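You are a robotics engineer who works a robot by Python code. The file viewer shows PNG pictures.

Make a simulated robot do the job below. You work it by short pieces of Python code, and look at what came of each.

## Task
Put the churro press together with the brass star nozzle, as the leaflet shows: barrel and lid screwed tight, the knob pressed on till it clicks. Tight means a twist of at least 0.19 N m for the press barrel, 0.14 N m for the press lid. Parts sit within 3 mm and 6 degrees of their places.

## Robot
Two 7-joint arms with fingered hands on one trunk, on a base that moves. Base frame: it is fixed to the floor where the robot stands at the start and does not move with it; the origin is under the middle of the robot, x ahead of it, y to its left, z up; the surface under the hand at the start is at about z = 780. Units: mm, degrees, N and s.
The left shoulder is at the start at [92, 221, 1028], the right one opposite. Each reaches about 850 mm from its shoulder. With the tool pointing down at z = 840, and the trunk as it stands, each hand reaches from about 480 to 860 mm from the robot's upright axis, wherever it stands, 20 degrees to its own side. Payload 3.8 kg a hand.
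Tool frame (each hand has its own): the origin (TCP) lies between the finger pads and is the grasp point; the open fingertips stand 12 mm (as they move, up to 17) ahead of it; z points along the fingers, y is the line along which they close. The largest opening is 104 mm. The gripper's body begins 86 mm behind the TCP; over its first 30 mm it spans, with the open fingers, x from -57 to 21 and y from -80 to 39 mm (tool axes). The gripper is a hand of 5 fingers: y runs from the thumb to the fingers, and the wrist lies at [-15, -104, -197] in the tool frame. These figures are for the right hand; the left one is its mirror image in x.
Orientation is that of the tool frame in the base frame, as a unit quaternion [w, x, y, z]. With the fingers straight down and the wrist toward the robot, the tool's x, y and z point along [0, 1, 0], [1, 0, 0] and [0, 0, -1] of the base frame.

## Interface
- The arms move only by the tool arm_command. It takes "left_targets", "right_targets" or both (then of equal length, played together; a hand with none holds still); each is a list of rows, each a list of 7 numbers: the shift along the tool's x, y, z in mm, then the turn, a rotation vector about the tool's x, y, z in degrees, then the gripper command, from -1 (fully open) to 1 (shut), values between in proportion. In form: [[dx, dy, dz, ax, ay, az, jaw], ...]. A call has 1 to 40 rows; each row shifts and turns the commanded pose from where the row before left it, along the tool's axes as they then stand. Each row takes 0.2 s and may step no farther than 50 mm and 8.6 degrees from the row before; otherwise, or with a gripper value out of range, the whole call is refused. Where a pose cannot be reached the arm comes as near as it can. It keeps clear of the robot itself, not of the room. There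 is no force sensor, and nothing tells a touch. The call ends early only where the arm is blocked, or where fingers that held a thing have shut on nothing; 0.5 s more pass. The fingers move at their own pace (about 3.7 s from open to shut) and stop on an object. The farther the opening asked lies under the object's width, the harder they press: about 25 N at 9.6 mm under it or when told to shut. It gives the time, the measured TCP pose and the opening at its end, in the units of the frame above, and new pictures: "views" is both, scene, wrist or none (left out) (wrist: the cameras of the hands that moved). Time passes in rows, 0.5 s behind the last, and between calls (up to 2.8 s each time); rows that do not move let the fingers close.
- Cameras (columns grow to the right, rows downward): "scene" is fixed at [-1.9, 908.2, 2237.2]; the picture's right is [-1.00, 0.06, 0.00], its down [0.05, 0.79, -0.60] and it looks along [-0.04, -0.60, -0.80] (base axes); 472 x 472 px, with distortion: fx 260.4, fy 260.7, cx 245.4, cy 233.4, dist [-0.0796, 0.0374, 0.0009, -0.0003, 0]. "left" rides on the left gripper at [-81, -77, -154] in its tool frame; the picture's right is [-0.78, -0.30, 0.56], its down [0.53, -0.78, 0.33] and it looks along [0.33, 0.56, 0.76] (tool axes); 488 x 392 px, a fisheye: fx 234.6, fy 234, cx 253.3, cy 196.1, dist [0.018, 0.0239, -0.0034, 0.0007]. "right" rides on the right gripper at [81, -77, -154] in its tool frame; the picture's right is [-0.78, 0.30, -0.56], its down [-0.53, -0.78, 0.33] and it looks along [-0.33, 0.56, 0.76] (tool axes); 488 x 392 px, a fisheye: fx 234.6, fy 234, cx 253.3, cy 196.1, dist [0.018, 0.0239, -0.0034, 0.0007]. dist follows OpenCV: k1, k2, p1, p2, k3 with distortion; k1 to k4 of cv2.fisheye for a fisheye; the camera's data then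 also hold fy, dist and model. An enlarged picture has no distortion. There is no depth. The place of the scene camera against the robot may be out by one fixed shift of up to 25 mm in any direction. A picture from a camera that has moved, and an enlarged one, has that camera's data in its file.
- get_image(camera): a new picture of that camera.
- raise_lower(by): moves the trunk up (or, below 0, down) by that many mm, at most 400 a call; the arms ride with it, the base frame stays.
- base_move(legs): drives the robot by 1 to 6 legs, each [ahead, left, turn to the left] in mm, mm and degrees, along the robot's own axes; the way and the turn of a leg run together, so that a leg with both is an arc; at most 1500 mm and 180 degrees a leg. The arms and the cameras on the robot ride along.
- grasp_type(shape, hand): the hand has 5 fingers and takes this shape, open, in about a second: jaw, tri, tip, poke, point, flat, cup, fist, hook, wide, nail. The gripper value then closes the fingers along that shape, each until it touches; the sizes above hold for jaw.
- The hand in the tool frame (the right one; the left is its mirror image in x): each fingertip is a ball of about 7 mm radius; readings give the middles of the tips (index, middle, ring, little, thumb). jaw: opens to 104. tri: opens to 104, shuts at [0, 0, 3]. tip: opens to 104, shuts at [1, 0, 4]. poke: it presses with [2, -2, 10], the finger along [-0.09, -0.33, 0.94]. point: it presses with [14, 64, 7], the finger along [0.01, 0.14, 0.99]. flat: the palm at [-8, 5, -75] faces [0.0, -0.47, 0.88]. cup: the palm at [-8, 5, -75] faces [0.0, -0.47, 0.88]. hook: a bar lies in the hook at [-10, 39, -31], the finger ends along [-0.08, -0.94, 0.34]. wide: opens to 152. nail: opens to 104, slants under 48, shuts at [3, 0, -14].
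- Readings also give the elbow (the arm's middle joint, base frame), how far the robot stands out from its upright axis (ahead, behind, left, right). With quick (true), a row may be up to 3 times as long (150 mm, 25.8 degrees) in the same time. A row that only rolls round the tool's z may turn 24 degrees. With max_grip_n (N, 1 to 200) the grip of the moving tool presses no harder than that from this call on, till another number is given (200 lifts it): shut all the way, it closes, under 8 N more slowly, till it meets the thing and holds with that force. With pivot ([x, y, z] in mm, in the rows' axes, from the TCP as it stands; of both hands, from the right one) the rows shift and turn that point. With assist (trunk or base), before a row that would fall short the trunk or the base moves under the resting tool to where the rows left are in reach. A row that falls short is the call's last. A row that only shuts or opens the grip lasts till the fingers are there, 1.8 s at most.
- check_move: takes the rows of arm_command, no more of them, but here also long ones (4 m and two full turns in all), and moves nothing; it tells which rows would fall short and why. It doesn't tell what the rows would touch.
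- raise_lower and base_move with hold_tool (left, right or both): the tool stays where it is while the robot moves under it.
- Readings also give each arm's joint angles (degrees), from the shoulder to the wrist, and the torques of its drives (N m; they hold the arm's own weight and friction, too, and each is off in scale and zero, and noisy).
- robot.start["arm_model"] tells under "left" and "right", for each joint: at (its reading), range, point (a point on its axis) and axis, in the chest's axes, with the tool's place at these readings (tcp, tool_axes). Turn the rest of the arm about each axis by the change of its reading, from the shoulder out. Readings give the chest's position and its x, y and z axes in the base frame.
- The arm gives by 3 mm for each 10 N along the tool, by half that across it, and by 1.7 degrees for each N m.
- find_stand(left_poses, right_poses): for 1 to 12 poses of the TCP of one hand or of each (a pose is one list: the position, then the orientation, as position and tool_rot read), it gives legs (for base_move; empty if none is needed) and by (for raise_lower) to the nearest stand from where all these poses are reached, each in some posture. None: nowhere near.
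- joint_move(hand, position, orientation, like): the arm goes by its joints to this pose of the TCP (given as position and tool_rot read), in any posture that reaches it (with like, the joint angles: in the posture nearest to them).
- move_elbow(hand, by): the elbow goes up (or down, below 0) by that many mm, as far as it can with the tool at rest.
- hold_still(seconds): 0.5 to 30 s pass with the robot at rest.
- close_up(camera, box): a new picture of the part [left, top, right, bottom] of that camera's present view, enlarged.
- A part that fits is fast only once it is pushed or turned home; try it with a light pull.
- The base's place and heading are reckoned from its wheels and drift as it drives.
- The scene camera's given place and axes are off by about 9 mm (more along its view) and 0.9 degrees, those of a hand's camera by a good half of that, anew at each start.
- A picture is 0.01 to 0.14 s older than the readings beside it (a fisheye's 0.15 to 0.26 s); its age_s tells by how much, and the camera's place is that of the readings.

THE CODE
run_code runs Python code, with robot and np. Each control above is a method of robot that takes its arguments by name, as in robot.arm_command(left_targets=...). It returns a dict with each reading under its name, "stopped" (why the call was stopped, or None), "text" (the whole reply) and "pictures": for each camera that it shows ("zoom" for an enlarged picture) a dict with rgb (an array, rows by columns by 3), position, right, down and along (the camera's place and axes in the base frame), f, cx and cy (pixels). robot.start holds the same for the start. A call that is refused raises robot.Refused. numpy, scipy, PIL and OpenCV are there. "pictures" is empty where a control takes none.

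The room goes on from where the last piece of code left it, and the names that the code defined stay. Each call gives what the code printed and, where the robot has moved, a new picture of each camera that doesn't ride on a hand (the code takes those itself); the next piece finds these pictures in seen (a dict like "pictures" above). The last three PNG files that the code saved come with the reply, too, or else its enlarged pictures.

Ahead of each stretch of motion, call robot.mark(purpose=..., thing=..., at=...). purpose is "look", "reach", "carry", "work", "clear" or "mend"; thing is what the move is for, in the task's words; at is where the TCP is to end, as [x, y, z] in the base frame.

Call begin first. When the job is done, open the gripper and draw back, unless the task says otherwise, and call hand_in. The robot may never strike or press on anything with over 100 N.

Request:
begin()

```text
The code runs in /workdir/runs/start0.
time_s: 0.0
left_position: [474.8, 107.2, 1103.0]
left_tool_rot: [0.001, 0.707, 0.707, 0.0]
left_finger_gap: 103.7
left_shape: jaw
left_fingertips: [[-6.1, 58.2, 2.8], [11.3, 58.9, 4.1], [27.8, 60.3, 0.3], [42.3, 57.1, -19.3], [0.4, -59.2, 2.5]]
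left_joint angles: [120.0, 37.3, -54.4, 110.5, 78.4, -115.2, 64.6]
left_joint torques: [13.41, 0.28, 6.19, -2.66, -0.79, 0.26, 0.09]
left_elbow: [328.9, 379.1, 1102.3]
right_position: [404.9, -286.8, 1048.4]
right_tool_rot: [-0.001, 0.707, 0.707, -0.001]
right_finger_gap: 103.9
right_shape: jaw
right_fingertips: [[5.9, 57.8, 2.4], [-10.6, 59.5, 4.1], [-27.6, 58.8, -0.1], [-42.7, 56.7, -18.9], [0.0, -58.9, 1.6]]
right_joint angles: [30.9, 97.0, 30.3, 130.9, 99.6, -91.2, 44.1]
right_joint torques: [5.21, 7.74, 6.19, -2.4, -0.49, 0.55, -0.12]
right_elbow: [100.8, -507.4, 1084.7]
trunk travel left (down, up): [-121.0, 335.0]
robot x, y, heading: [0.6, -2.4, 0.1]
stands out: [552.0, 316.0, 454.0, 580.0]
chest position: [53.1, -0.4, 1038.8]
chest axes: [[0.9575, 0.0, -0.2886], [0.0, 1.0, 0.0], [0.2886, 0.0, 0.9575]]
at 0 s; pictures: scene
```

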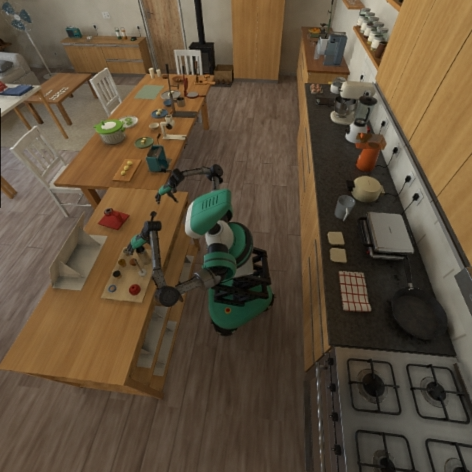

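```python
from PIL import Image
import cv2
print(robot.start.keys())
print(robot.start['arm_model'])
def save(p,name,scale=1):
    im=Image.fromarray(p['rgb'])
    if scale!=1: im=im.resize((int(im.width*scale),int(im.height*scale)),Image.LANCZOS)
    im.save(name)
r=robot.close_up(camera='scene',box=[80,220,170,310])
z=r['pictures']['zoom']; print({k:v for k,v in z.items() if k!='rgb'}, z['rgb'].shape)
save(z,'a.png',2)
l=robot.get_image(camera='left')['pictures']['left']; save(l,'b.png',2)
rr=robot.get_image(camera='right')['pictures']['right']; save(rr,'c.png',2)
print({k:v for k,v in l.items() if k!='rgb'})
```

```text
dict_keys(['stopped', 'text', 'time_s', 'left_position', 'left_tool_rot', 'left_finger_gap', 'left_shape', 'left_fingertips', 'left_joint angles', 'left_joint torques', 'left_elbow', 'right_position', 'right_tool_rot', 'right_finger_gap', 'right_shape', 'right_fingertips', 'right_joint angles', 'right_joint torques', 'right_elbow', 'trunk travel left (down, up)', 'robot x, y, heading', 'stands out', 'chest position', 'chest axes', 'pictures', 'arm_model'])
{'left': {'at': [120.04, 37.33, -54.41, 110.47, 78.36, -115.17, 64.64], 'range': [[-66.0, 170.0], [-23.0, 147.0], [-147.0, 147.0], [2.0, 144.0], [-164.0, 164.0], [-115.0, 115.0], [-172.0, 172.0]], 'point': [[39.6, 152.1, 0.2], [39.6, 221.2, 0.2], [99.9, 274.3, 35.1], [244.6, 379.1, 138.7], [253.2, 303.4, 216.7], [227.8, 121.0, 342.5], [272.1, 121.0, 310.0]], 'axis': [[0.0, -1.0, 0.0], [-0.5008, 0.0, 0.8655], [-0.6883, -0.6064, -0.3982], [0.7127, -0.4628, -0.5271], [0.1139, 0.8178, -0.5641], [-0.5341, -0.4284, -0.7289], [-0.8066, 0.0, 0.591]], 'slides': [False, False, False, False, False, False, False], 'tcp': [384.7, 106.0, 183.8], 'tool_axes': [[0.0, 1.0, 0.0], [0.9575, 0.0, 0.2885], [0.2885, 0.0,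 -0.9575]]}, 'right': {'at': [30.93, 97.05, 30.26, 130.85, 99.63, -91.24, 44.14], 'range': [[-66.0, 170.0], [-23.0, 147.0], [-147.0, 147.0], [2.0, 144.0], [-164.0, 164.0], [-115.0, 115.0], [-172.0, 172.0]], 'point': [[39.6, -152.0, 0.2], [39.6, -221.0, 0.2], [34.1, -308.0, 9.4], [35.5, -509.0, 56.8], [86.2, -457.0, 138.1], [177.0, -301.8, 270.0], [221.3, -301.8, 237.5]], 'axis': [[0.0, -1.0, 0.0], [-0.8577, 0.0, -0.5142], [-0.0631, -0.9924, 0.1053], [-0.873, 0.106, 0.476], [0.407, 0.696, 0.5915], [0.4109, -0.7179, 0.562], [0.8068, -0.0008, -0.5909]], 'slides': [False, False, False, False, False, False, False], 'tcp': [333.9, -286.9, 111.3], 'tool_axes': [[0.0008, 1.0, -0.0002], [0.9574, -0.0008, 0.2887], [0.2887, -0.0004, -0.9574]]}}
{'position': array([-1.9000e+00,  9.0820e+02,  2.2372e+03]), 'right': array([-0.9983,  0.0583,  0.    ]), 'down': array([ 0.0464,  0.7949, -0.6049]), 'along': array([-0.0353, -0.6039, -0.7963]), 'f': 1299.1, 'cx': 850.7, 'cy': 73.9, 'age_s': 0.049} (472, 472, 3)
{'position': array([ 399.2,   24.7, 1256.9]), 'right': array([-0.2969, -0.7762, -0.5562]), 'down': array([-0.7759,  0.5355, -0.3333]), 'along': array([ 0.5566,  0.3327, -0.7612]), 'f': 234.6, 'cx': 253.3, 'cy': 196.1, 'fy': 234.0, 'dist': array([ 0.018 ,  0.0239, -0.0034,  0.0007]), 'model': 'fisheye', 'age_s': 0.192}
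at 0 s; pictures: a.png, b.png, c.png
```

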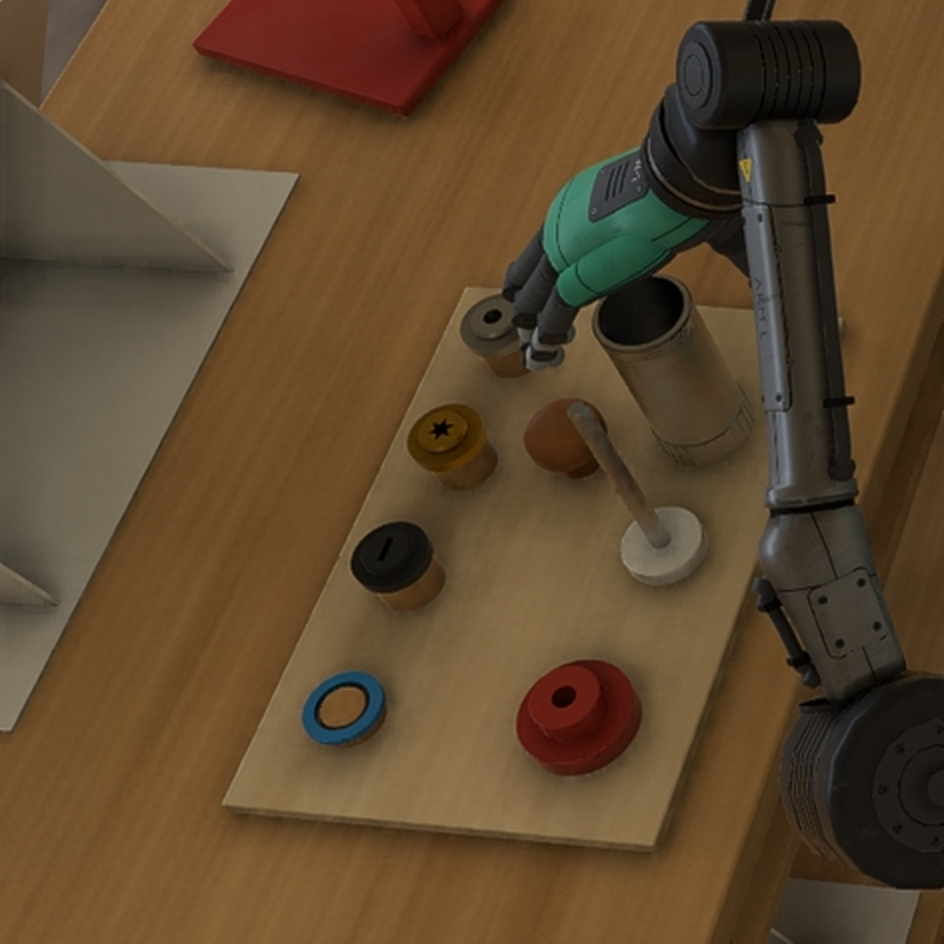

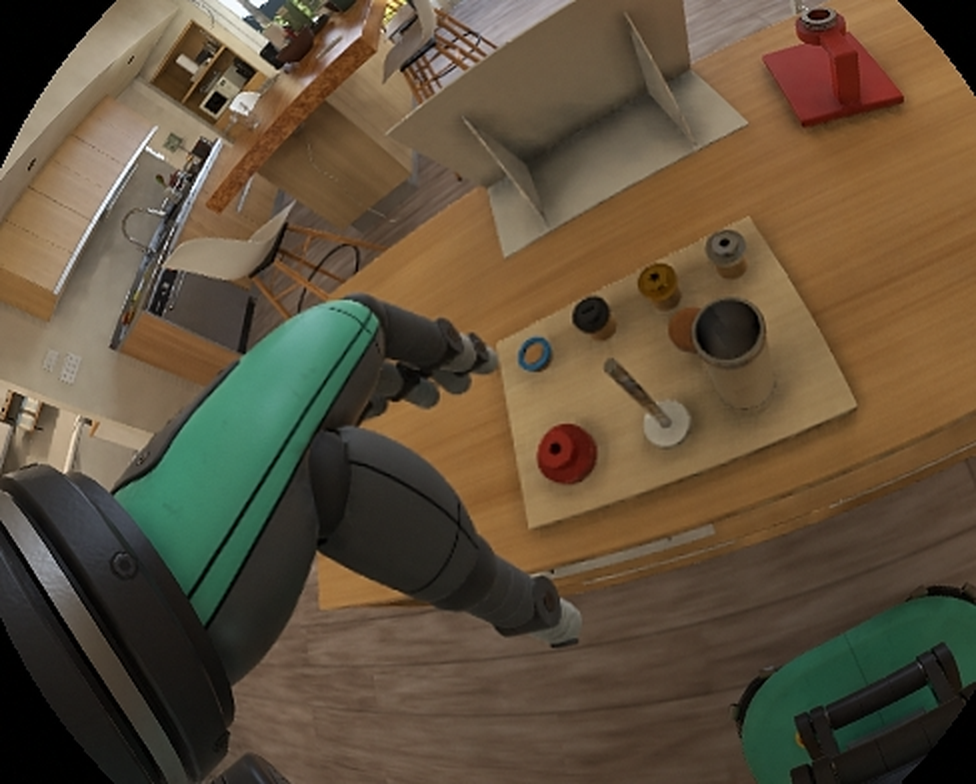

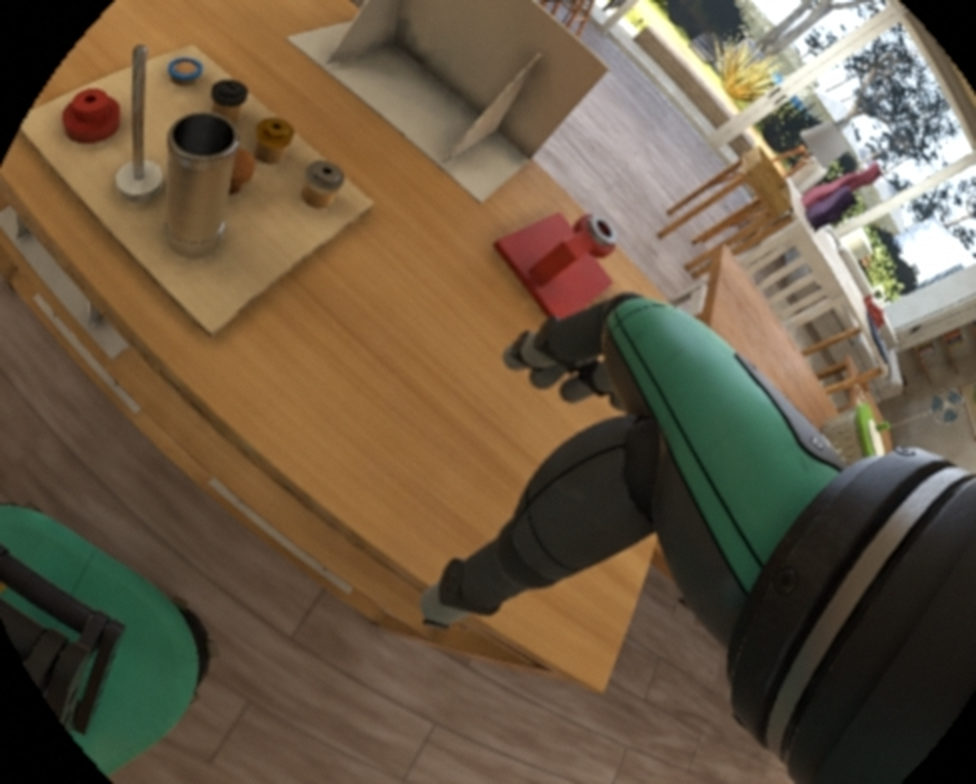

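```python
def zoom(cam,box,name=None,scale=2):
    z=robot.close_up(camera=cam,box=box)['pictures']['zoom']
    if name: save(z,name,scale)
    return z
z1=zoom('scene',[30,190,140,300],'a.png')
z2=zoom('left',[370,0,460,72],'b.png')
z3=zoom('scene',[0,0,472,472],'c.png')
```

```text
at 0 s; pictures: a.png, b.png, c.png
```

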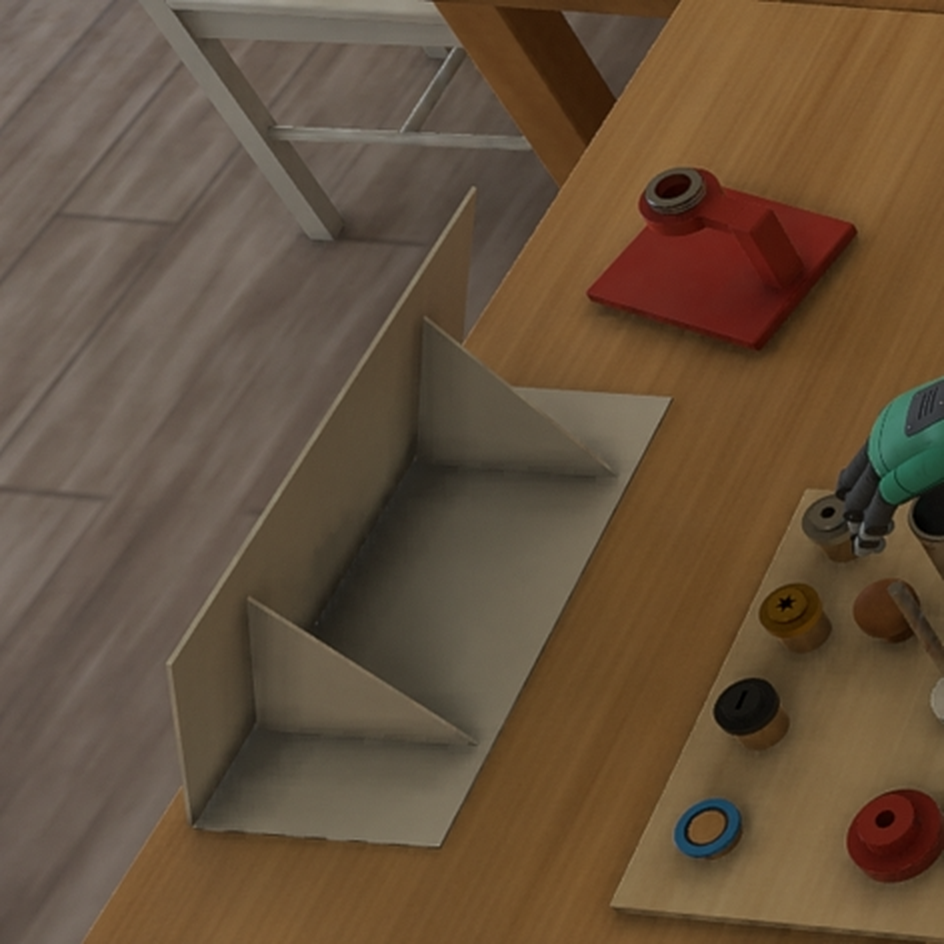

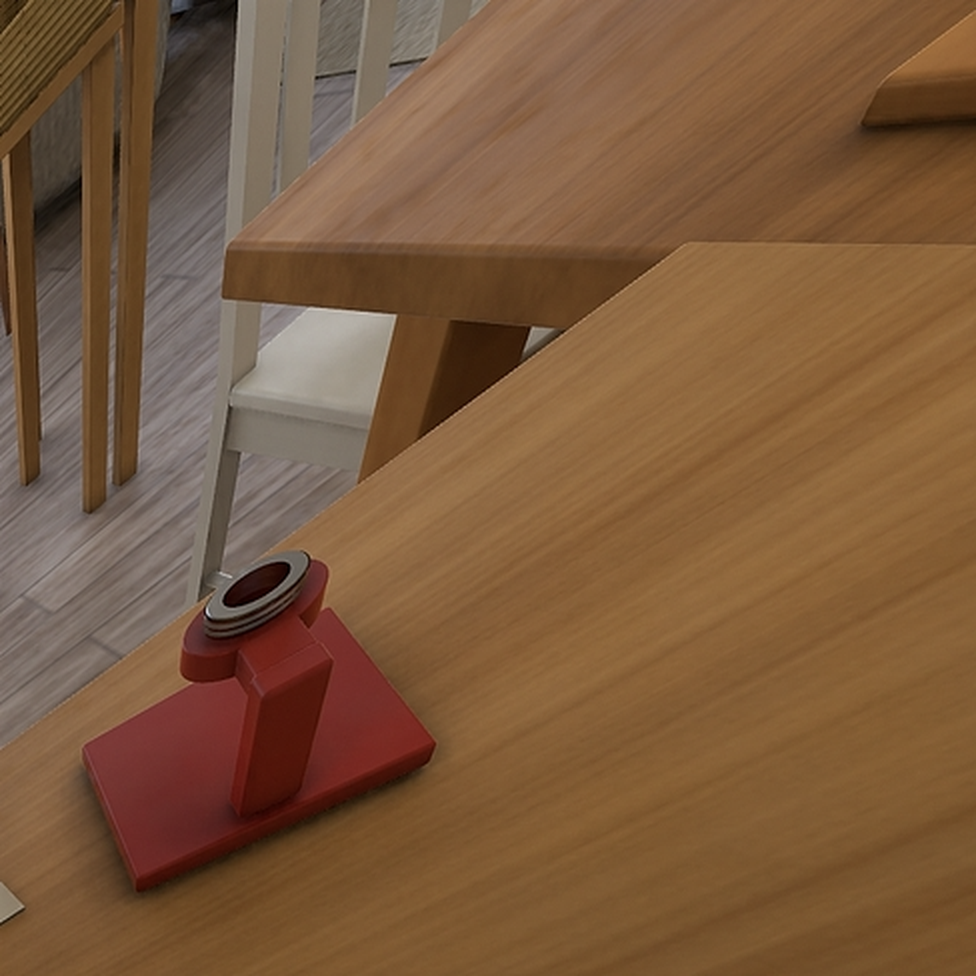

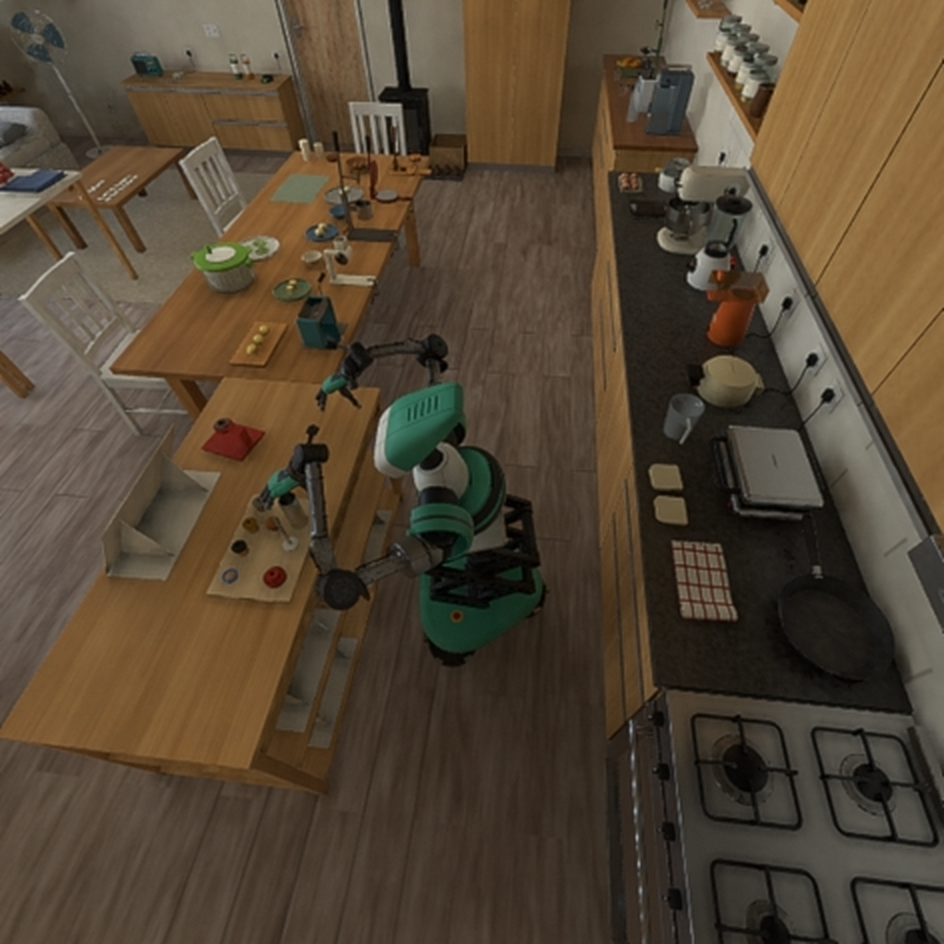

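```python
from scipy.spatial.transform import Rotation as Rot
np.set_printoptions(precision=1,suppress=True)
def ray(p,u,v):
    f=p['f']; fy=p.get('fy',f)
    K=np.array([[f,0,p['cx']],[0,fy,p['cy']],[0,0,1.]])
    pt=np.array([[[u,v]]],float)
    if p.get('model')=='fisheye':
        xd=(u-p['cx'])/f; yd=(v-p['cy'])/fy; td=np.hypot(xd,yd); t=td; k=p['dist']
        for _ in range(30):
            t=t-(t*(1+k[0]*t**2+k[1]*t**4+k[2]*t**6+k[3]*t**8)-td)/(1+3*k[0]*t**2+5*k[1]*t**4+7*k[2]*t**6+9*k[3]*t**8)
        s=np.sin(t)/max(td,1e-9)
        d=xd*s*np.array(p['right'])+yd*s*np.array(p['down'])+np.cos(t)*np.array(p['along'])
    else:
        if 'dist' in p: x,y=cv2.undistortPoints(pt,K,np.array(p['dist']))[0,0]
        else: x,y=(u-p['cx'])/f,(v-p['cy'])/fy
        d=x*np.array(p['right'])+y*np.array(p['down'])+np.array(p['along'])
    return np.array(p['position'],float), d/np.linalg.norm(d)
def onz(p,u,v,z,s=1):
    o,d=ray(p,(u+.5)/s-.5,(v+.5)/s-.5); return o+d*(z-o[2])/d[2]
def tri(*obs):
    A=np.zeros((3,3));b=np.zeros(3);R=[]
    for p,u,v,s in obs:
        o,d=ray(p,(u+.5)/s-.5,(v+.5)/s-.5); M=np.eye(3)-np.outer(d,d); A+=M;b+=M@o;R.append((o,M))
    x=np.linalg.solve(A,b)
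    return x,[round(float(np.linalg.norm(M@(x-o))),1) for o,M in R]
def proj(p,X):
    X=np.atleast_2d(X)-np.array(p['position'])
    c=np.stack([X@np.array(p['right']),X@np.array(p['down']),X@np.array(p['along'])],1)
    f=p['f']; fy=p.get('fy',f)
    if p.get('model')=='fisheye':
        r=np.hypot(c[:,0],c[:,1]); t=np.arctan2(r,c[:,2]);k=p['dist']
        td=t*(1+k[0]*t**2+k[1]*t**4+k[2]*t**6+k[3]*t**8)
        return np.stack([p['cx']+f*td*c[:,0]/r,p['cy']+fy*td*c[:,1]/r],1)
    if 'dist' in p:
        K=np.array([[f,0,p['cx']],[0,fy,p['cy']],[0,0,1.]])
        return cv2.projectPoints(c,np.zeros(3),np.zeros(3),K,np.array(p['dist']))[0][:,0]
    return np.stack([p['cx']+f*c[:,0]/c[:,2],p['cy']+fy*c[:,1]/c[:,2]],1)
L0,R0,Z0=l,rr,z
print('card top L',tri((z1,171,663,2),(L0,388,131,2)))
print('card top R',tri((z1,472,189,2),(R0,606,70,2)))
print('card foot near R',tri((z1,671,398,2),(R0,481,203,2),(L0,748,123,2)))
print('card foot near L',tri((z1,440,845,2),(R0,289,39,2),(L0,506,257,2)))
print('card foot far L',onz(z1,192,826,780,2))
for uv in [(0,737),(250,768),(380,389),(224,378)]: print('table',onz(z3,*uv,780,2))
for uv in [(113,370),(340,380),(428,157),(295,153)]: print('table2',onz(z3,*uv,750,2))
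for uv in [(607,738),(595,320),(328,790),(137,435),(25,395),(0,944),(600,944)]: print('floor',onz(z3,*uv,0,2))
print('stand top',tri((z1,675,186,2),(z2,257,585,2),(R0,601,231,2)))
print('brass',tri((Z0,441,429,2),(L0,657,278,2),(R0,275,126,2)))
print('ring',tri((Z0,343,706,2),(L0,535,354,2),(R0,184,68,2)))
print('lid',tri((Z0,563,696,2),(L0,555,449,2),(R0,90,98,2)))
print('rod top',tri((Z0,579,410,2),(L0,610,364,2),(R0,140,48,2)))
print('barrel top',tri((Z0,642,312,2),(L0,729,329,2),(R0,202,134,2)))
print('knob',tri((Z0,565,435,2),(L0,690,329,2)))
print('board',tri((Z0,223,803,2),(L0,497,346,2),(R0,193,45,2)),tri((Z0,655,847,2),(L0,530,527,2)),tri((L0,856,406,2),(R0,213,331,2)),tri((Z0,467,288,2),(L0,749,217,2),(R0,373,203,2)))
```

```text
card top L (array([1037.2,  153.9, 1029. ]), [10.5, 10.5])
card top R (array([ 966.7, -251.8, 1028.9]), [0.2, 0.2])
card foot near R (array([ 920.3, -256.7,  762.4]), [12.1, 8.9, 20.0])
card foot near L (array([986.1, 168.5, 763.6]), [5.0, 9.3, 13.2])
card foot far L [1166.3  155.5  780. ]
table [1259.9  604.8  780. ]
table [594.5 713.4 780. ]
table [ 371.5 -638.2  780. ]
table [1038.1 -743.9  780. ]
table2 [1560.3 -858.5  750. ]
table2 [ 555.9 -735.9  750. ]
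table2 [  217.7 -3017.9   750. ]
table2 [ 1173.1 -3142.4   750. ]
floor [-483.9  587.3    0. ]
floor [ -933.4 -2095.      0. ]
floor [602.9 699.    0. ]
floor [ 1979.3 -1158.2     0. ]
floor [ 2811.1 -1542.3     0. ]
floor [1612.8 1064.6    0. ]
floor [-342.2 1178.8    0. ]
stand top (array([ 905.2, -408.3,  873.5]), [16.2, 22.9, 8.4])
brass (array([736.6,   5.3, 821.1]), [9.4, 15.1, 9.9])
ring (array([767. , 182.7, 792.4]), [6.2, 10.9, 9.6])
lid (array([624.8, 196.3, 815.9]), [7.1, 8.2, 6.9])
rod top (array([594.3,  79.5, 948.3]), [7.2, 9.7, 7.7])
barrel top (array([581.8, -11.8, 917.1]), [11.2, 13.7, 7.7])
knob (array([683.8,  -8.9, 773.1]), [3.8, 3.8])
board (array([832.6, 233.7, 775.5]), [4.6, 9.3, 8.1]) (array([575.7, 274.6, 767.4]), [3.7, 3.7]) (array([492.8, -97.9, 807.8]), [0.8, 0.8]) (array([ 769.3, -139.3,  775.1]), [11.7, 18.3, 9.1])
at 0 s; pictures: none, as the robot has not moved
```

```python
print('card foot near R',tri((R0,481,203,2),(L0,748,123,2)))
print('card foot near L',tri((R0,289,39,2),(L0,506,257,2)))
print('stand top',tri((z2,257,585,2),(R0,601,231,2)))
print('brass',tri((L0,657,278,2),(R0,275,126,2)))
print('ring',tri((L0,535,354,2),(R0,184,68,2)))
print('lid',tri((L0,555,449,2),(R0,90,98,2)))
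print('rod top',tri((L0,610,364,2),(R0,140,48,2)))
print('barrel top',tri((L0,729,329,2),(R0,202,134,2)))
print('board',tri((L0,497,346,2),(R0,193,45,2)),tri((L0,856,406,2),(R0,213,331,2)),tri((L0,749,217,2),(R0,373,203,2)))
zl1=zoom('left',[245,100,405,260],'a.png')
zr1=zoom('right',[20,10,190,150],'b.png')
zr2=zoom('right',[240,95,315,170],'c.png')
```

```text
card foot near R (array([ 861.5, -244.8,  810.4]), [4.2, 4.2])
card foot near L (array([934.6, 145.6, 802.9]), [4.4, 4.4])
stand top (array([ 842.8, -380.7,  912.4]), [6.3, 6.3])
brass (array([700.9,  -5.2, 856.3]), [3.0, 3.0])
ring (array([734.9, 161.9, 824.3]), [4.0, 4.0])
lid (array([607.8, 180.3, 837.6]), [2.2, 2.2])
rod top (array([577.5,  68.1, 965.4]), [3.0, 3.0])
barrel top (array([562.2, -20.1, 939.1]), [2.3, 2.3])
board (array([799.4, 211.5, 805.7]), [2.9, 2.9]) (array([492.8, -97.9, 807.8]), [0.8, 0.8]) (array([ 727. , -138.6,  818.5]), [2.9, 2.9])
at 0 s; pictures: a.png, b.png, c.png
```

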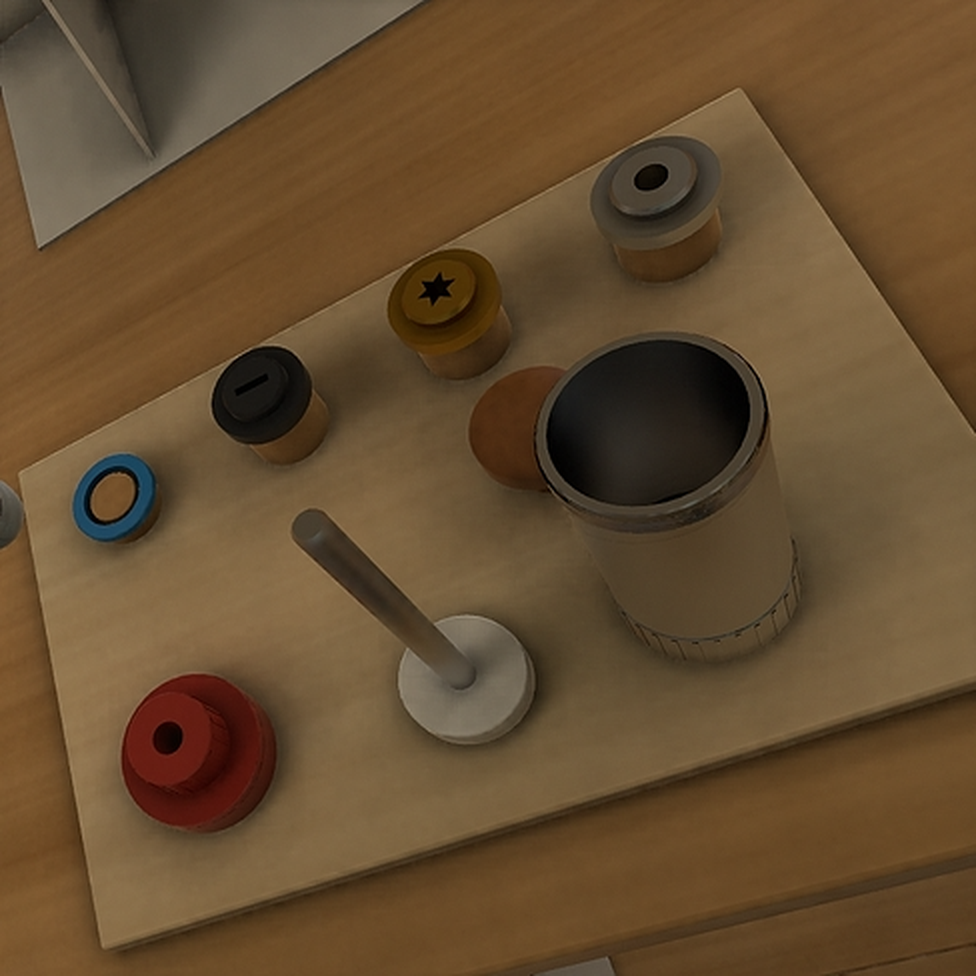

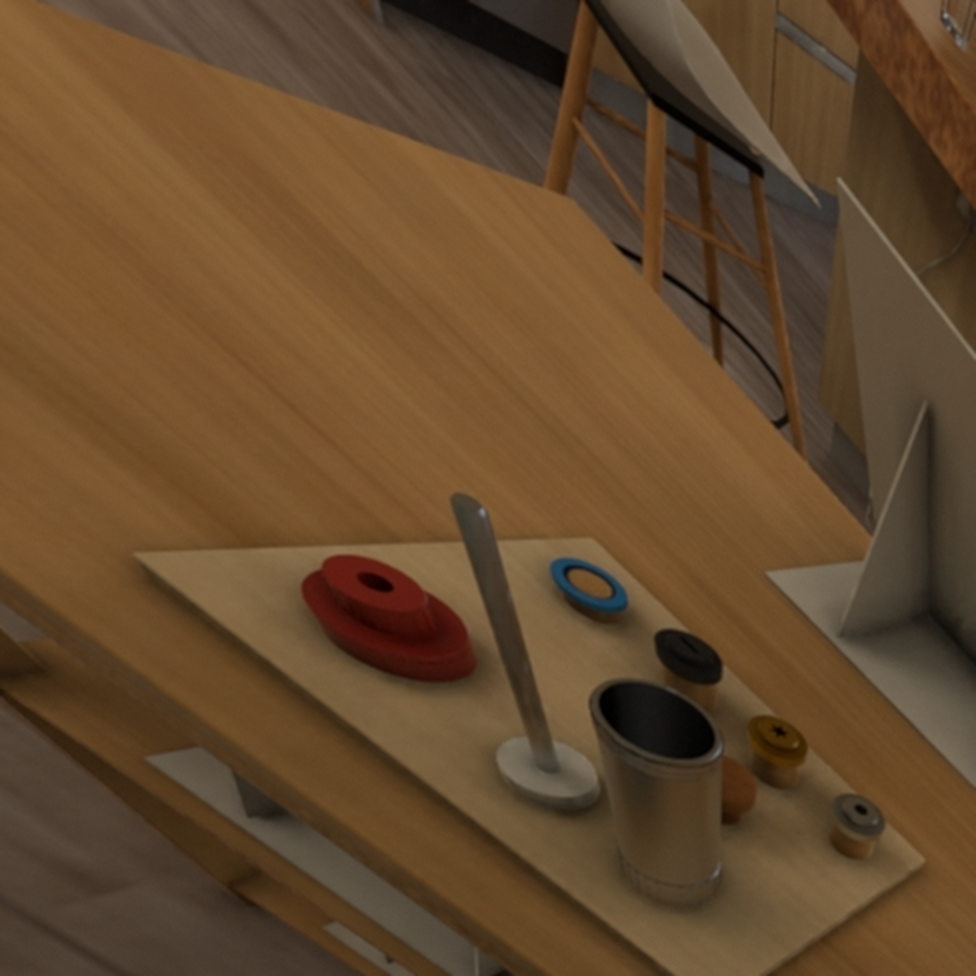

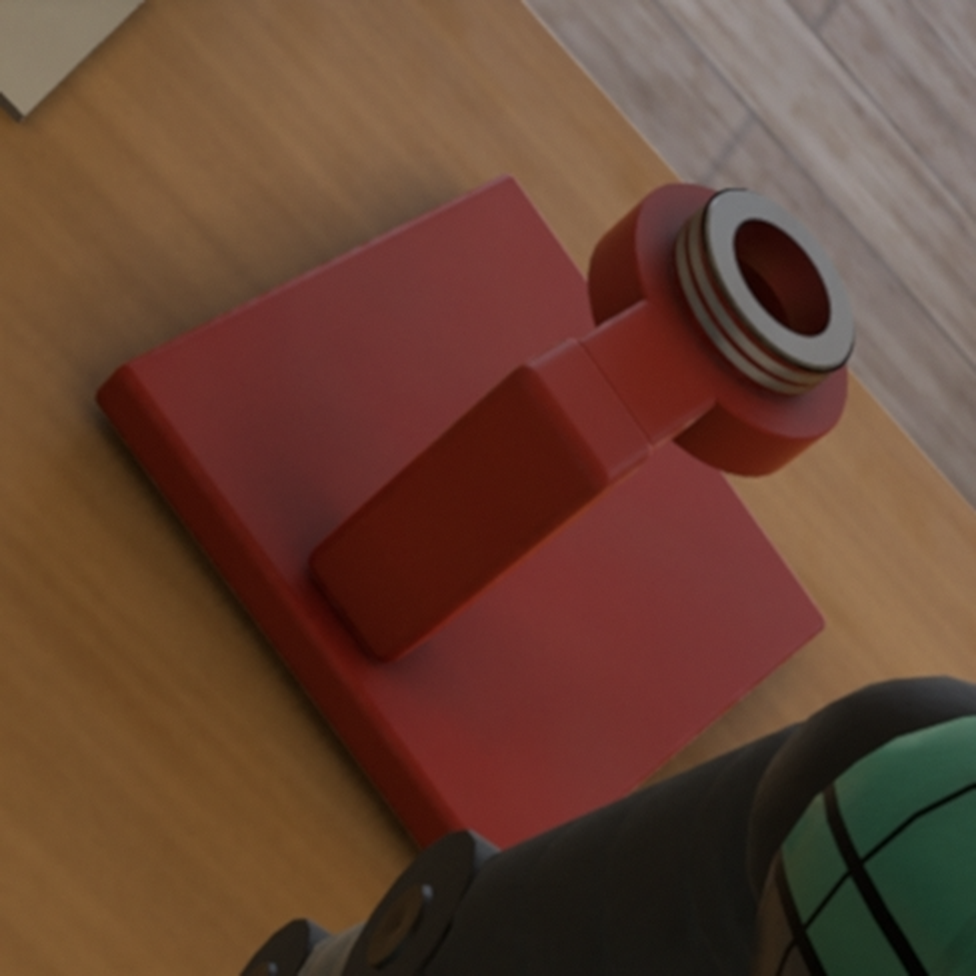

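```python
za=zoom('left',[70,60,210,200],'a.png')
zb=zoom('left',[0,110,140,250],'b.png')
S0=robot.get_image(camera='scene')['pictures']['scene']
def topview(p,z,x0,x1,y0,y1,res):
    xs=np.arange(x1,x0,-res); ys=np.arange(y1,y0,-res)
    Y,X=np.meshgrid(ys,xs)
    P=np.stack([X.ravel(),Y.ravel(),np.full(X.size,z)],1).astype(float)
    uv=proj(p,P).astype(np.float32)
    c=(P-p['position'])@p['along']/np.linalg.norm(P-p['position'],axis=1)
    uv[c<0.15]=-1
    return cv2.remap(p['rgb'],uv[:,0].reshape(X.shape),uv[:,1].reshape(X.shape),cv2.INTER_CUBIC)
ims=[]
for p in (S0,L0):
    im=topview(p,0,-1000,3500,-1000,2500,5).copy()
    for x in range(-1000,3500,500): 
        cv2.line(im,(0,int((3500-x)/5)),(700,int((3500-x)/5)),(255,255,0),1); cv2.putText(im,str(x),(0,int((3500-x)/5)),0,0.4,(255,255,255))
    for y in range(-1000,2500,500): 
        cv2.line(im,(int((2500-y)/5),0),(int((2500-y)/5),900),(255,255,0),1); cv2.putText(im,str(y),(int((2500-y)/5),12),0,0.4,(255,255,255))
    ims.append(im)
Image.fromarray(np.hstack(ims)).save('c.png')
```

```text
at 0 s; pictures: a.png, b.png, c.png
```

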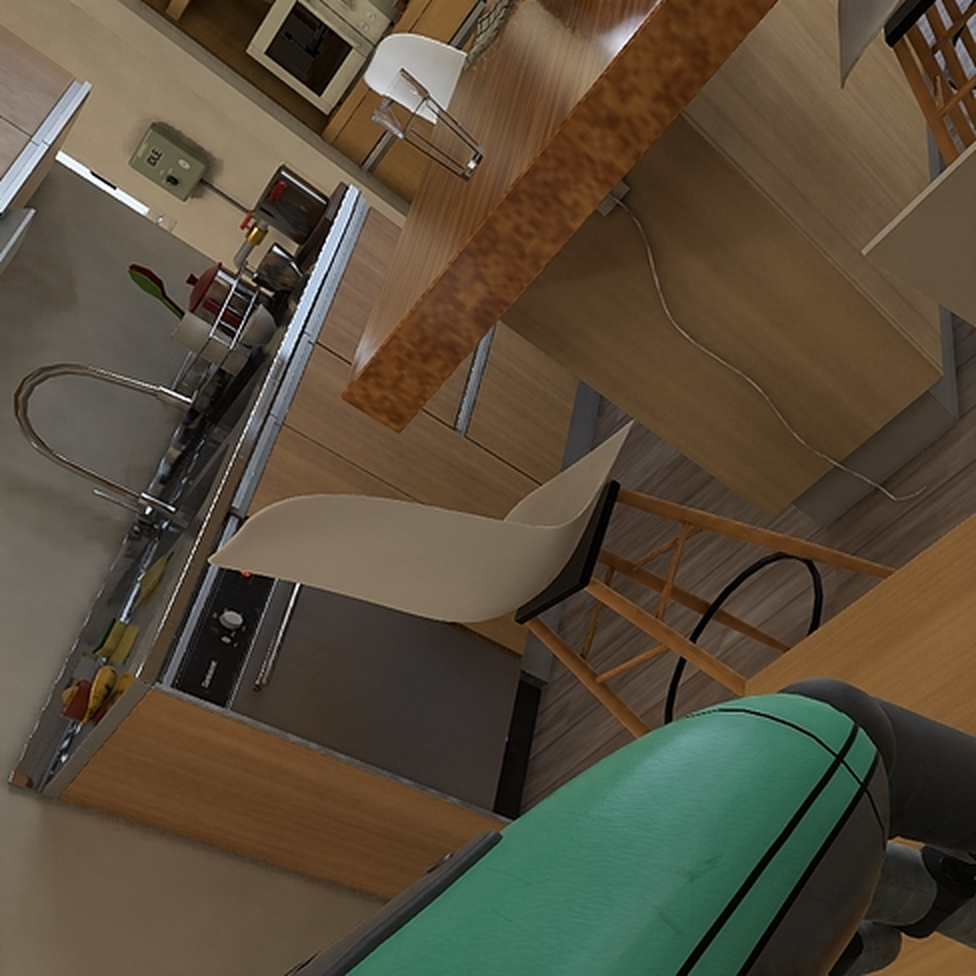

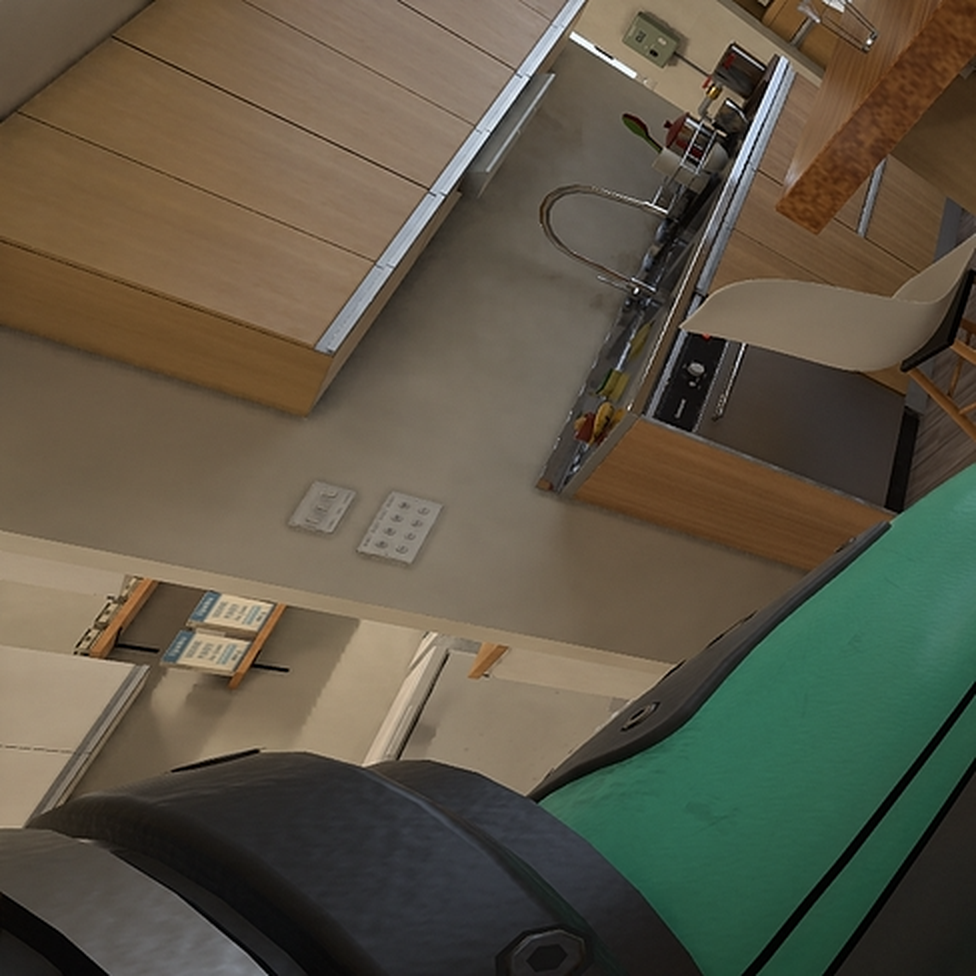

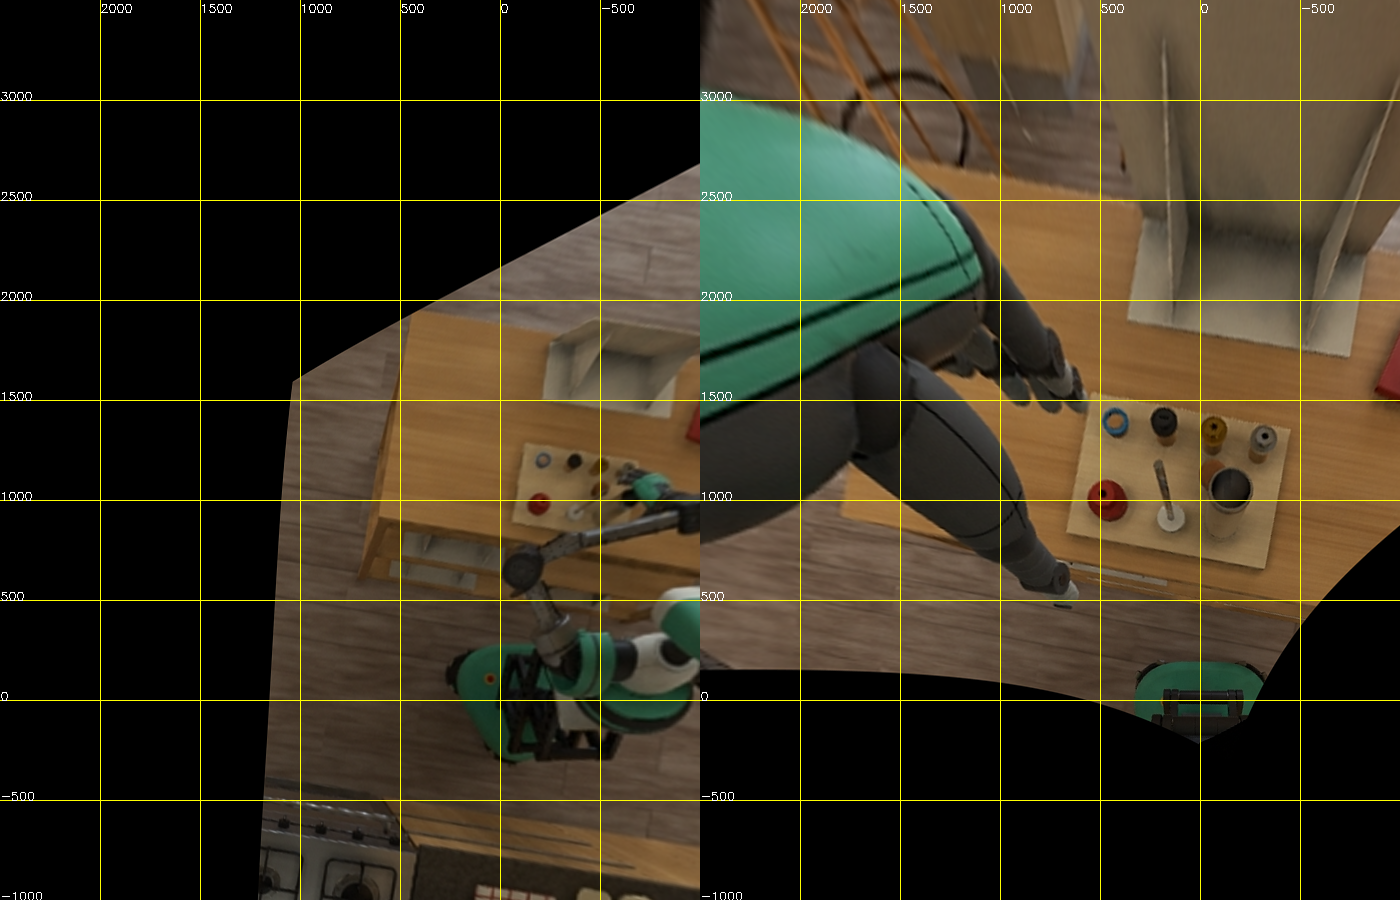

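```python
nL=onz(z1,440,845,782,2); fL=onz(z1,192,826,782,2); nR=onz(z1,671,398,782,2)
e=(nL-nR)/np.linalg.norm(nL-nR)
def onplane(p,u,v,s,P,n):
    o,d=ray(p,(u+.5)/s-.5,(v+.5)/s-.5); return o+d*((P-o)@n)/(d@n)
tL=onplane(z1,171,663,2,fL,e); tR=onplane(z1,472,189,2,nR,e)
print(nL,fL,nR,tL,tR,e)
print('L cam', onz(L0,506,257,782,2),onz(L0,748,123,782,2),' R cam',onz(R0,289,39,782,2),onz(R0,481,203,782,2))
print('table corners', onz(L0,320,608,780,2), onz(R0,603,690,780,2), onz(zr1,568,195,780,2))
print(robot.start['text'])
zc=zoom('scene',[190,230,290,350],'a.png')
zd=zoom('left',[350,270,488,392],'b.png')
ze=zoom('scene',[110,230,220,410],'c.png')
```

```text
[973.8 183.  782. ] [1164.7  156.6  782. ] [ 913.1 -229.6  782. ] [1006.7  179.8 1053.2] [ 953.1 -235.5 1045.7] [ 0.1  1.  -0. ]
L cam [966.  150.6 782. ] [ 897.1 -265.5  782. ]  R cam [958.3 162.6 782. ] [ 892.8 -245.9  782. ]
table corners [599.2 695.3 780. ] [ 354.4 -648.8  780. ] [1253.3  585.7  780. ]
time_s: 0.0
left_position: [474.8, 107.2, 1103.0]
left_tool_rot: [0.001, 0.707, 0.707, 0.0]
left_finger_gap: 103.7
left_shape: jaw
left_fingertips: [[-6.1, 58.2, 2.8], [11.3, 58.9, 4.1], [27.8, 60.3, 0.3], [42.3, 57.1, -19.3], [0.4, -59.2, 2.5]]
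left_joint angles: [120.0, 37.3, -54.4, 110.5, 78.4, -115.2, 64.6]
left_joint torques: [13.41, 0.28, 6.19, -2.66, -0.79, 0.26, 0.09]
left_elbow: [328.9, 379.1, 1102.3]
right_position: [404.9, -286.8, 1048.4]
right_tool_rot: [-0.001, 0.707, 0.707, -0.001]
right_finger_gap: 103.9
right_shape: jaw
right_fingertips: [[5.9, 57.8, 2.4], [-10.6, 59.5, 4.1], [-27.6, 58.8, -0.1], [-42.7, 56.7, -18.9], [0.0, -58.9, 1.6]]
right_joint angles: [30.9, 97.0, 30.3, 130.9, 99.6, -91.2, 44.1]
right_joint torques: [5.21, 7.74, 6.19, -2.4, -0.49, 0.55, -0.12]
right_elbow: [100.8, -507.4, 1084.7]
trunk travel left (down, up): [-121.0, 335.0]
robot x, y, heading: [0.6, -2.4, 0.1]
stands out: [552.0, 316.0, 454.0, 580.0]
chest position: [53.1, -0.4, 1038.8]
chest axes: [[0.9575, 0.0, -0.2886], [0.0, 1.0, 0.0], [0.2886, 0.0, 0.9575]]
at 0 s; pictures: a.png, b.png, c.png
```

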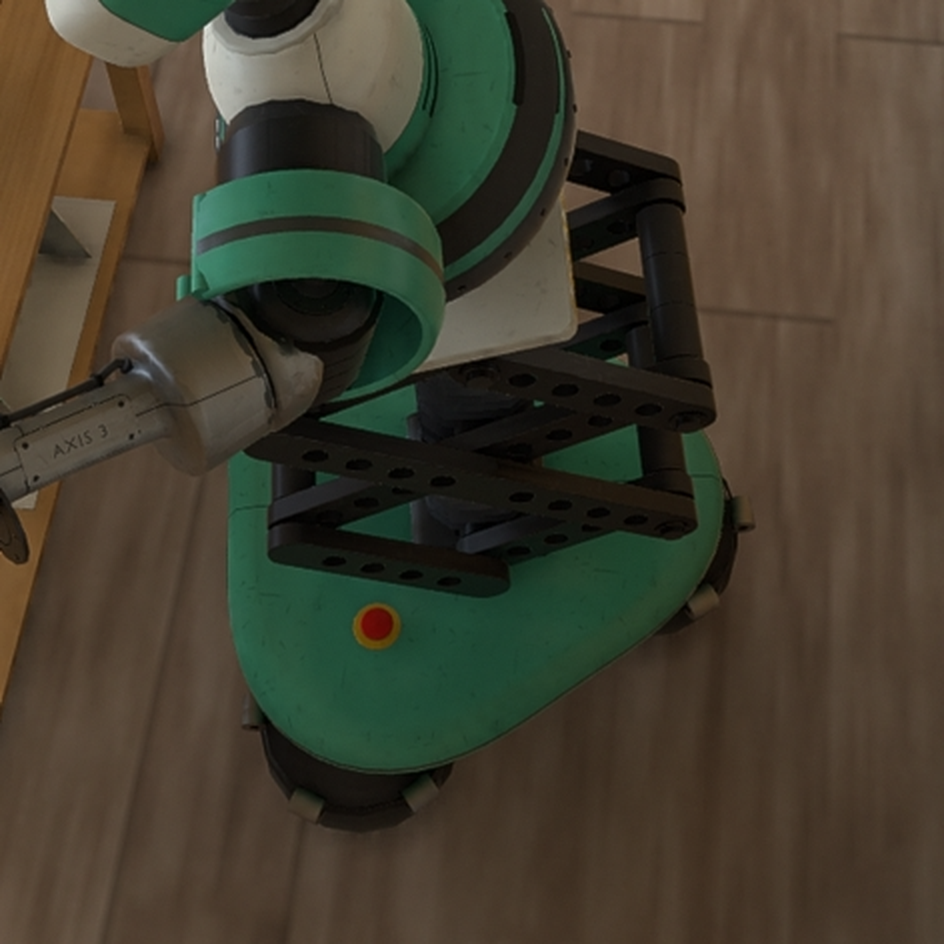

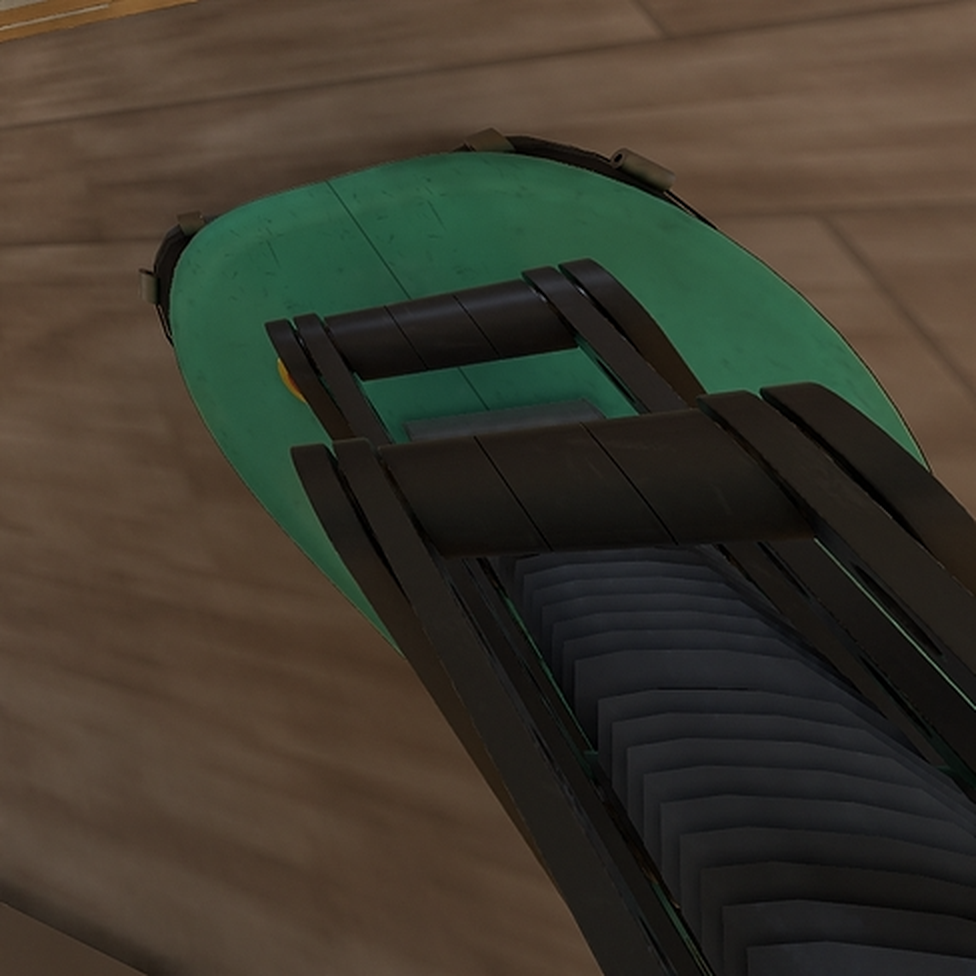

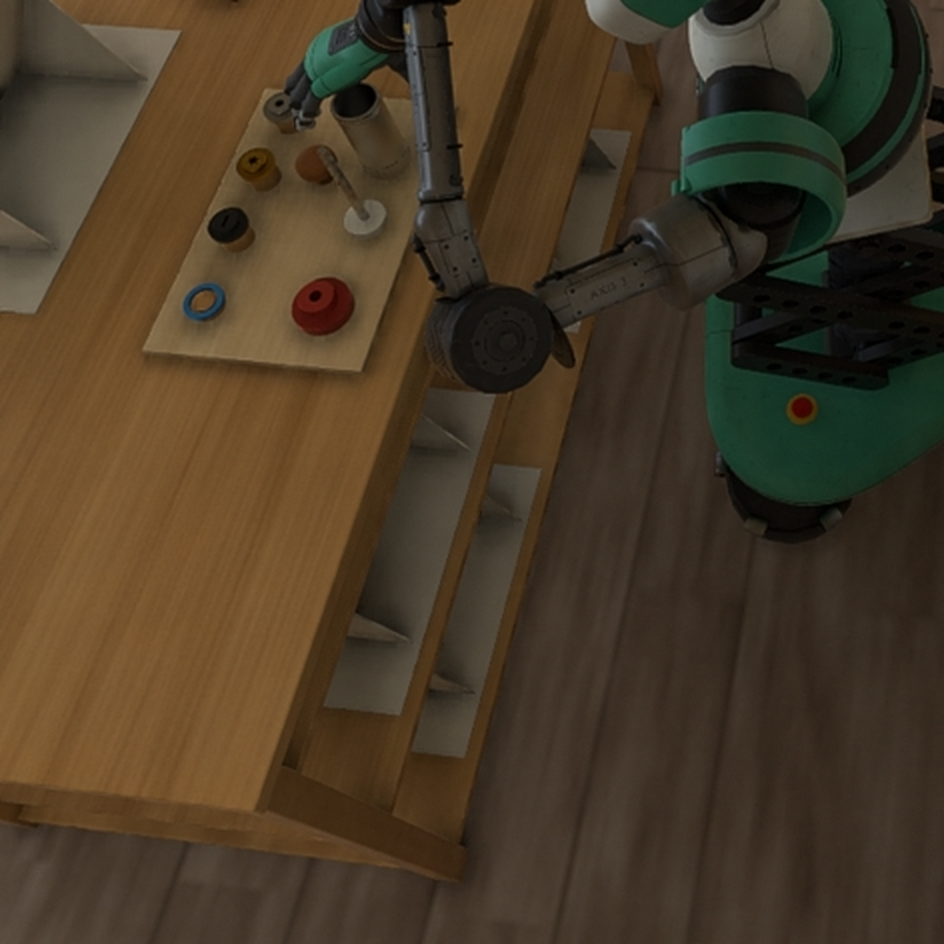

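```python
for nm,p,uv,zz in [('R a',zr2,(98,405),780),('R a top',zr2,(130,365),792),('R b top',zr2,(510,177),792),('R c top',zr2,(825,622),792),('L a',z2,(138,891),780),('L d',z2,(432,762),780),('L b top',z2,(83,748),792),('L c top',z2,(332,609),792),('S a',z1,(759,349),780),('S b',z1,(587,293),792),('S d',z1,(855,224),792)]:
    print(nm,onz(p,*uv,zz,2))
for zz in (870,880,890,900): print(zz,onz(zr2,781,278,zz,2),onz(z2,257,585,zz,2),onz(z1,675,186,zz,2))
qd=[0,0.7071,0.7071,0]
for zz in (840,1000,1150,1300):
    r=robot.find_stand(left_poses=[[1200,221,zz]+qd]); print(zz,r['text'])
r=robot.check_move(left_targets=[[114,330,-50,0,0,0,-1]]); print(r)
```

```text
R a [ 832.  -294.8  780. ]
R a top [ 835.5 -294.5  792. ]
R b top [ 996.2 -363.   792. ]
R c top [ 939.  -498.4  792. ]
L a [ 832.5 -314.6  780. ]
L d [ 769.5 -452.4  780. ]
L b top [ 994.5 -384.2  792. ]
L c top [ 932.  -522.9  792. ]
S a [ 851.3 -281.5  780. ]
S b [1013.1 -345.1  792. ]
S d [ 791.6 -414.3  792. ]
870 [ 915.2 -406.4  870. ] [ 908.4 -439.9  870. ] [ 916.6 -397.3  870. ]
880 [ 897.6 -400.4  880. ] [ 895.2 -427.9  880. ] [ 909.9 -387.8  880. ]
890 [ 880.1 -394.4  890. ] [ 882.1 -415.9  890. ] [ 903.2 -378.2  890. ]
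900 [ 862.5 -388.4  900. ] [ 868.9 -403.9  900. ] [ 896.5 -368.7  900. ]
840 legs: [[900.0, 900.0, 0.0], [0.0, 0.0, -90.0]]
by: -100.0
1000 legs: None
by: None
1150 legs: None
by: None
1300 legs: None
by: None
{'stopped': None, 'text': 'left hand would fall short: row 1 (row 1: the arm is stretched; short by 75.0 mm and 0.0 degrees; no clear posture reaches the last pose from here; it does with the base 200.0 mm ahead and 0.0 to the left; it does with the tool turned by [0.0, -30.0, 0.0] degrees about the base axes; with assist the robot looks for a place from which the rows are in reach)\nleft fingertips at the last pose, as now bent (base frame): [[863.0, 214.0, 1151.0], [864.0, 231.0, 1150.0], [865.0, 248.0, 1154.0], [862.0, 263.0, 1173.0], [746.0, 220.0, 1152.0]]', 'left hand would fall short': 'row 1 (row 1: the arm is stretched; short by 75.0 mm and 0.0 degrees; no clear posture reaches the last pose from here; it does with the base 200.0 mm ahead and 0.0 to the left; it does with the tool turned by [0.0, -30.0, 0.0] degrees about the base axes; with assist the robot looks for a place from which the rows are in reach)', 'left fingertips at the last pose, as now bent (base frame)': [[863.0, 214.0, 1151.0], [864.0, 231.0, 1150.0], [865.0, 248.0, 1154.0], [862.0, 263.0, 1173.0], [746.0, 220.0, 1152.0]], 'pictures': {}}
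at 0 s; pictures: scene
```

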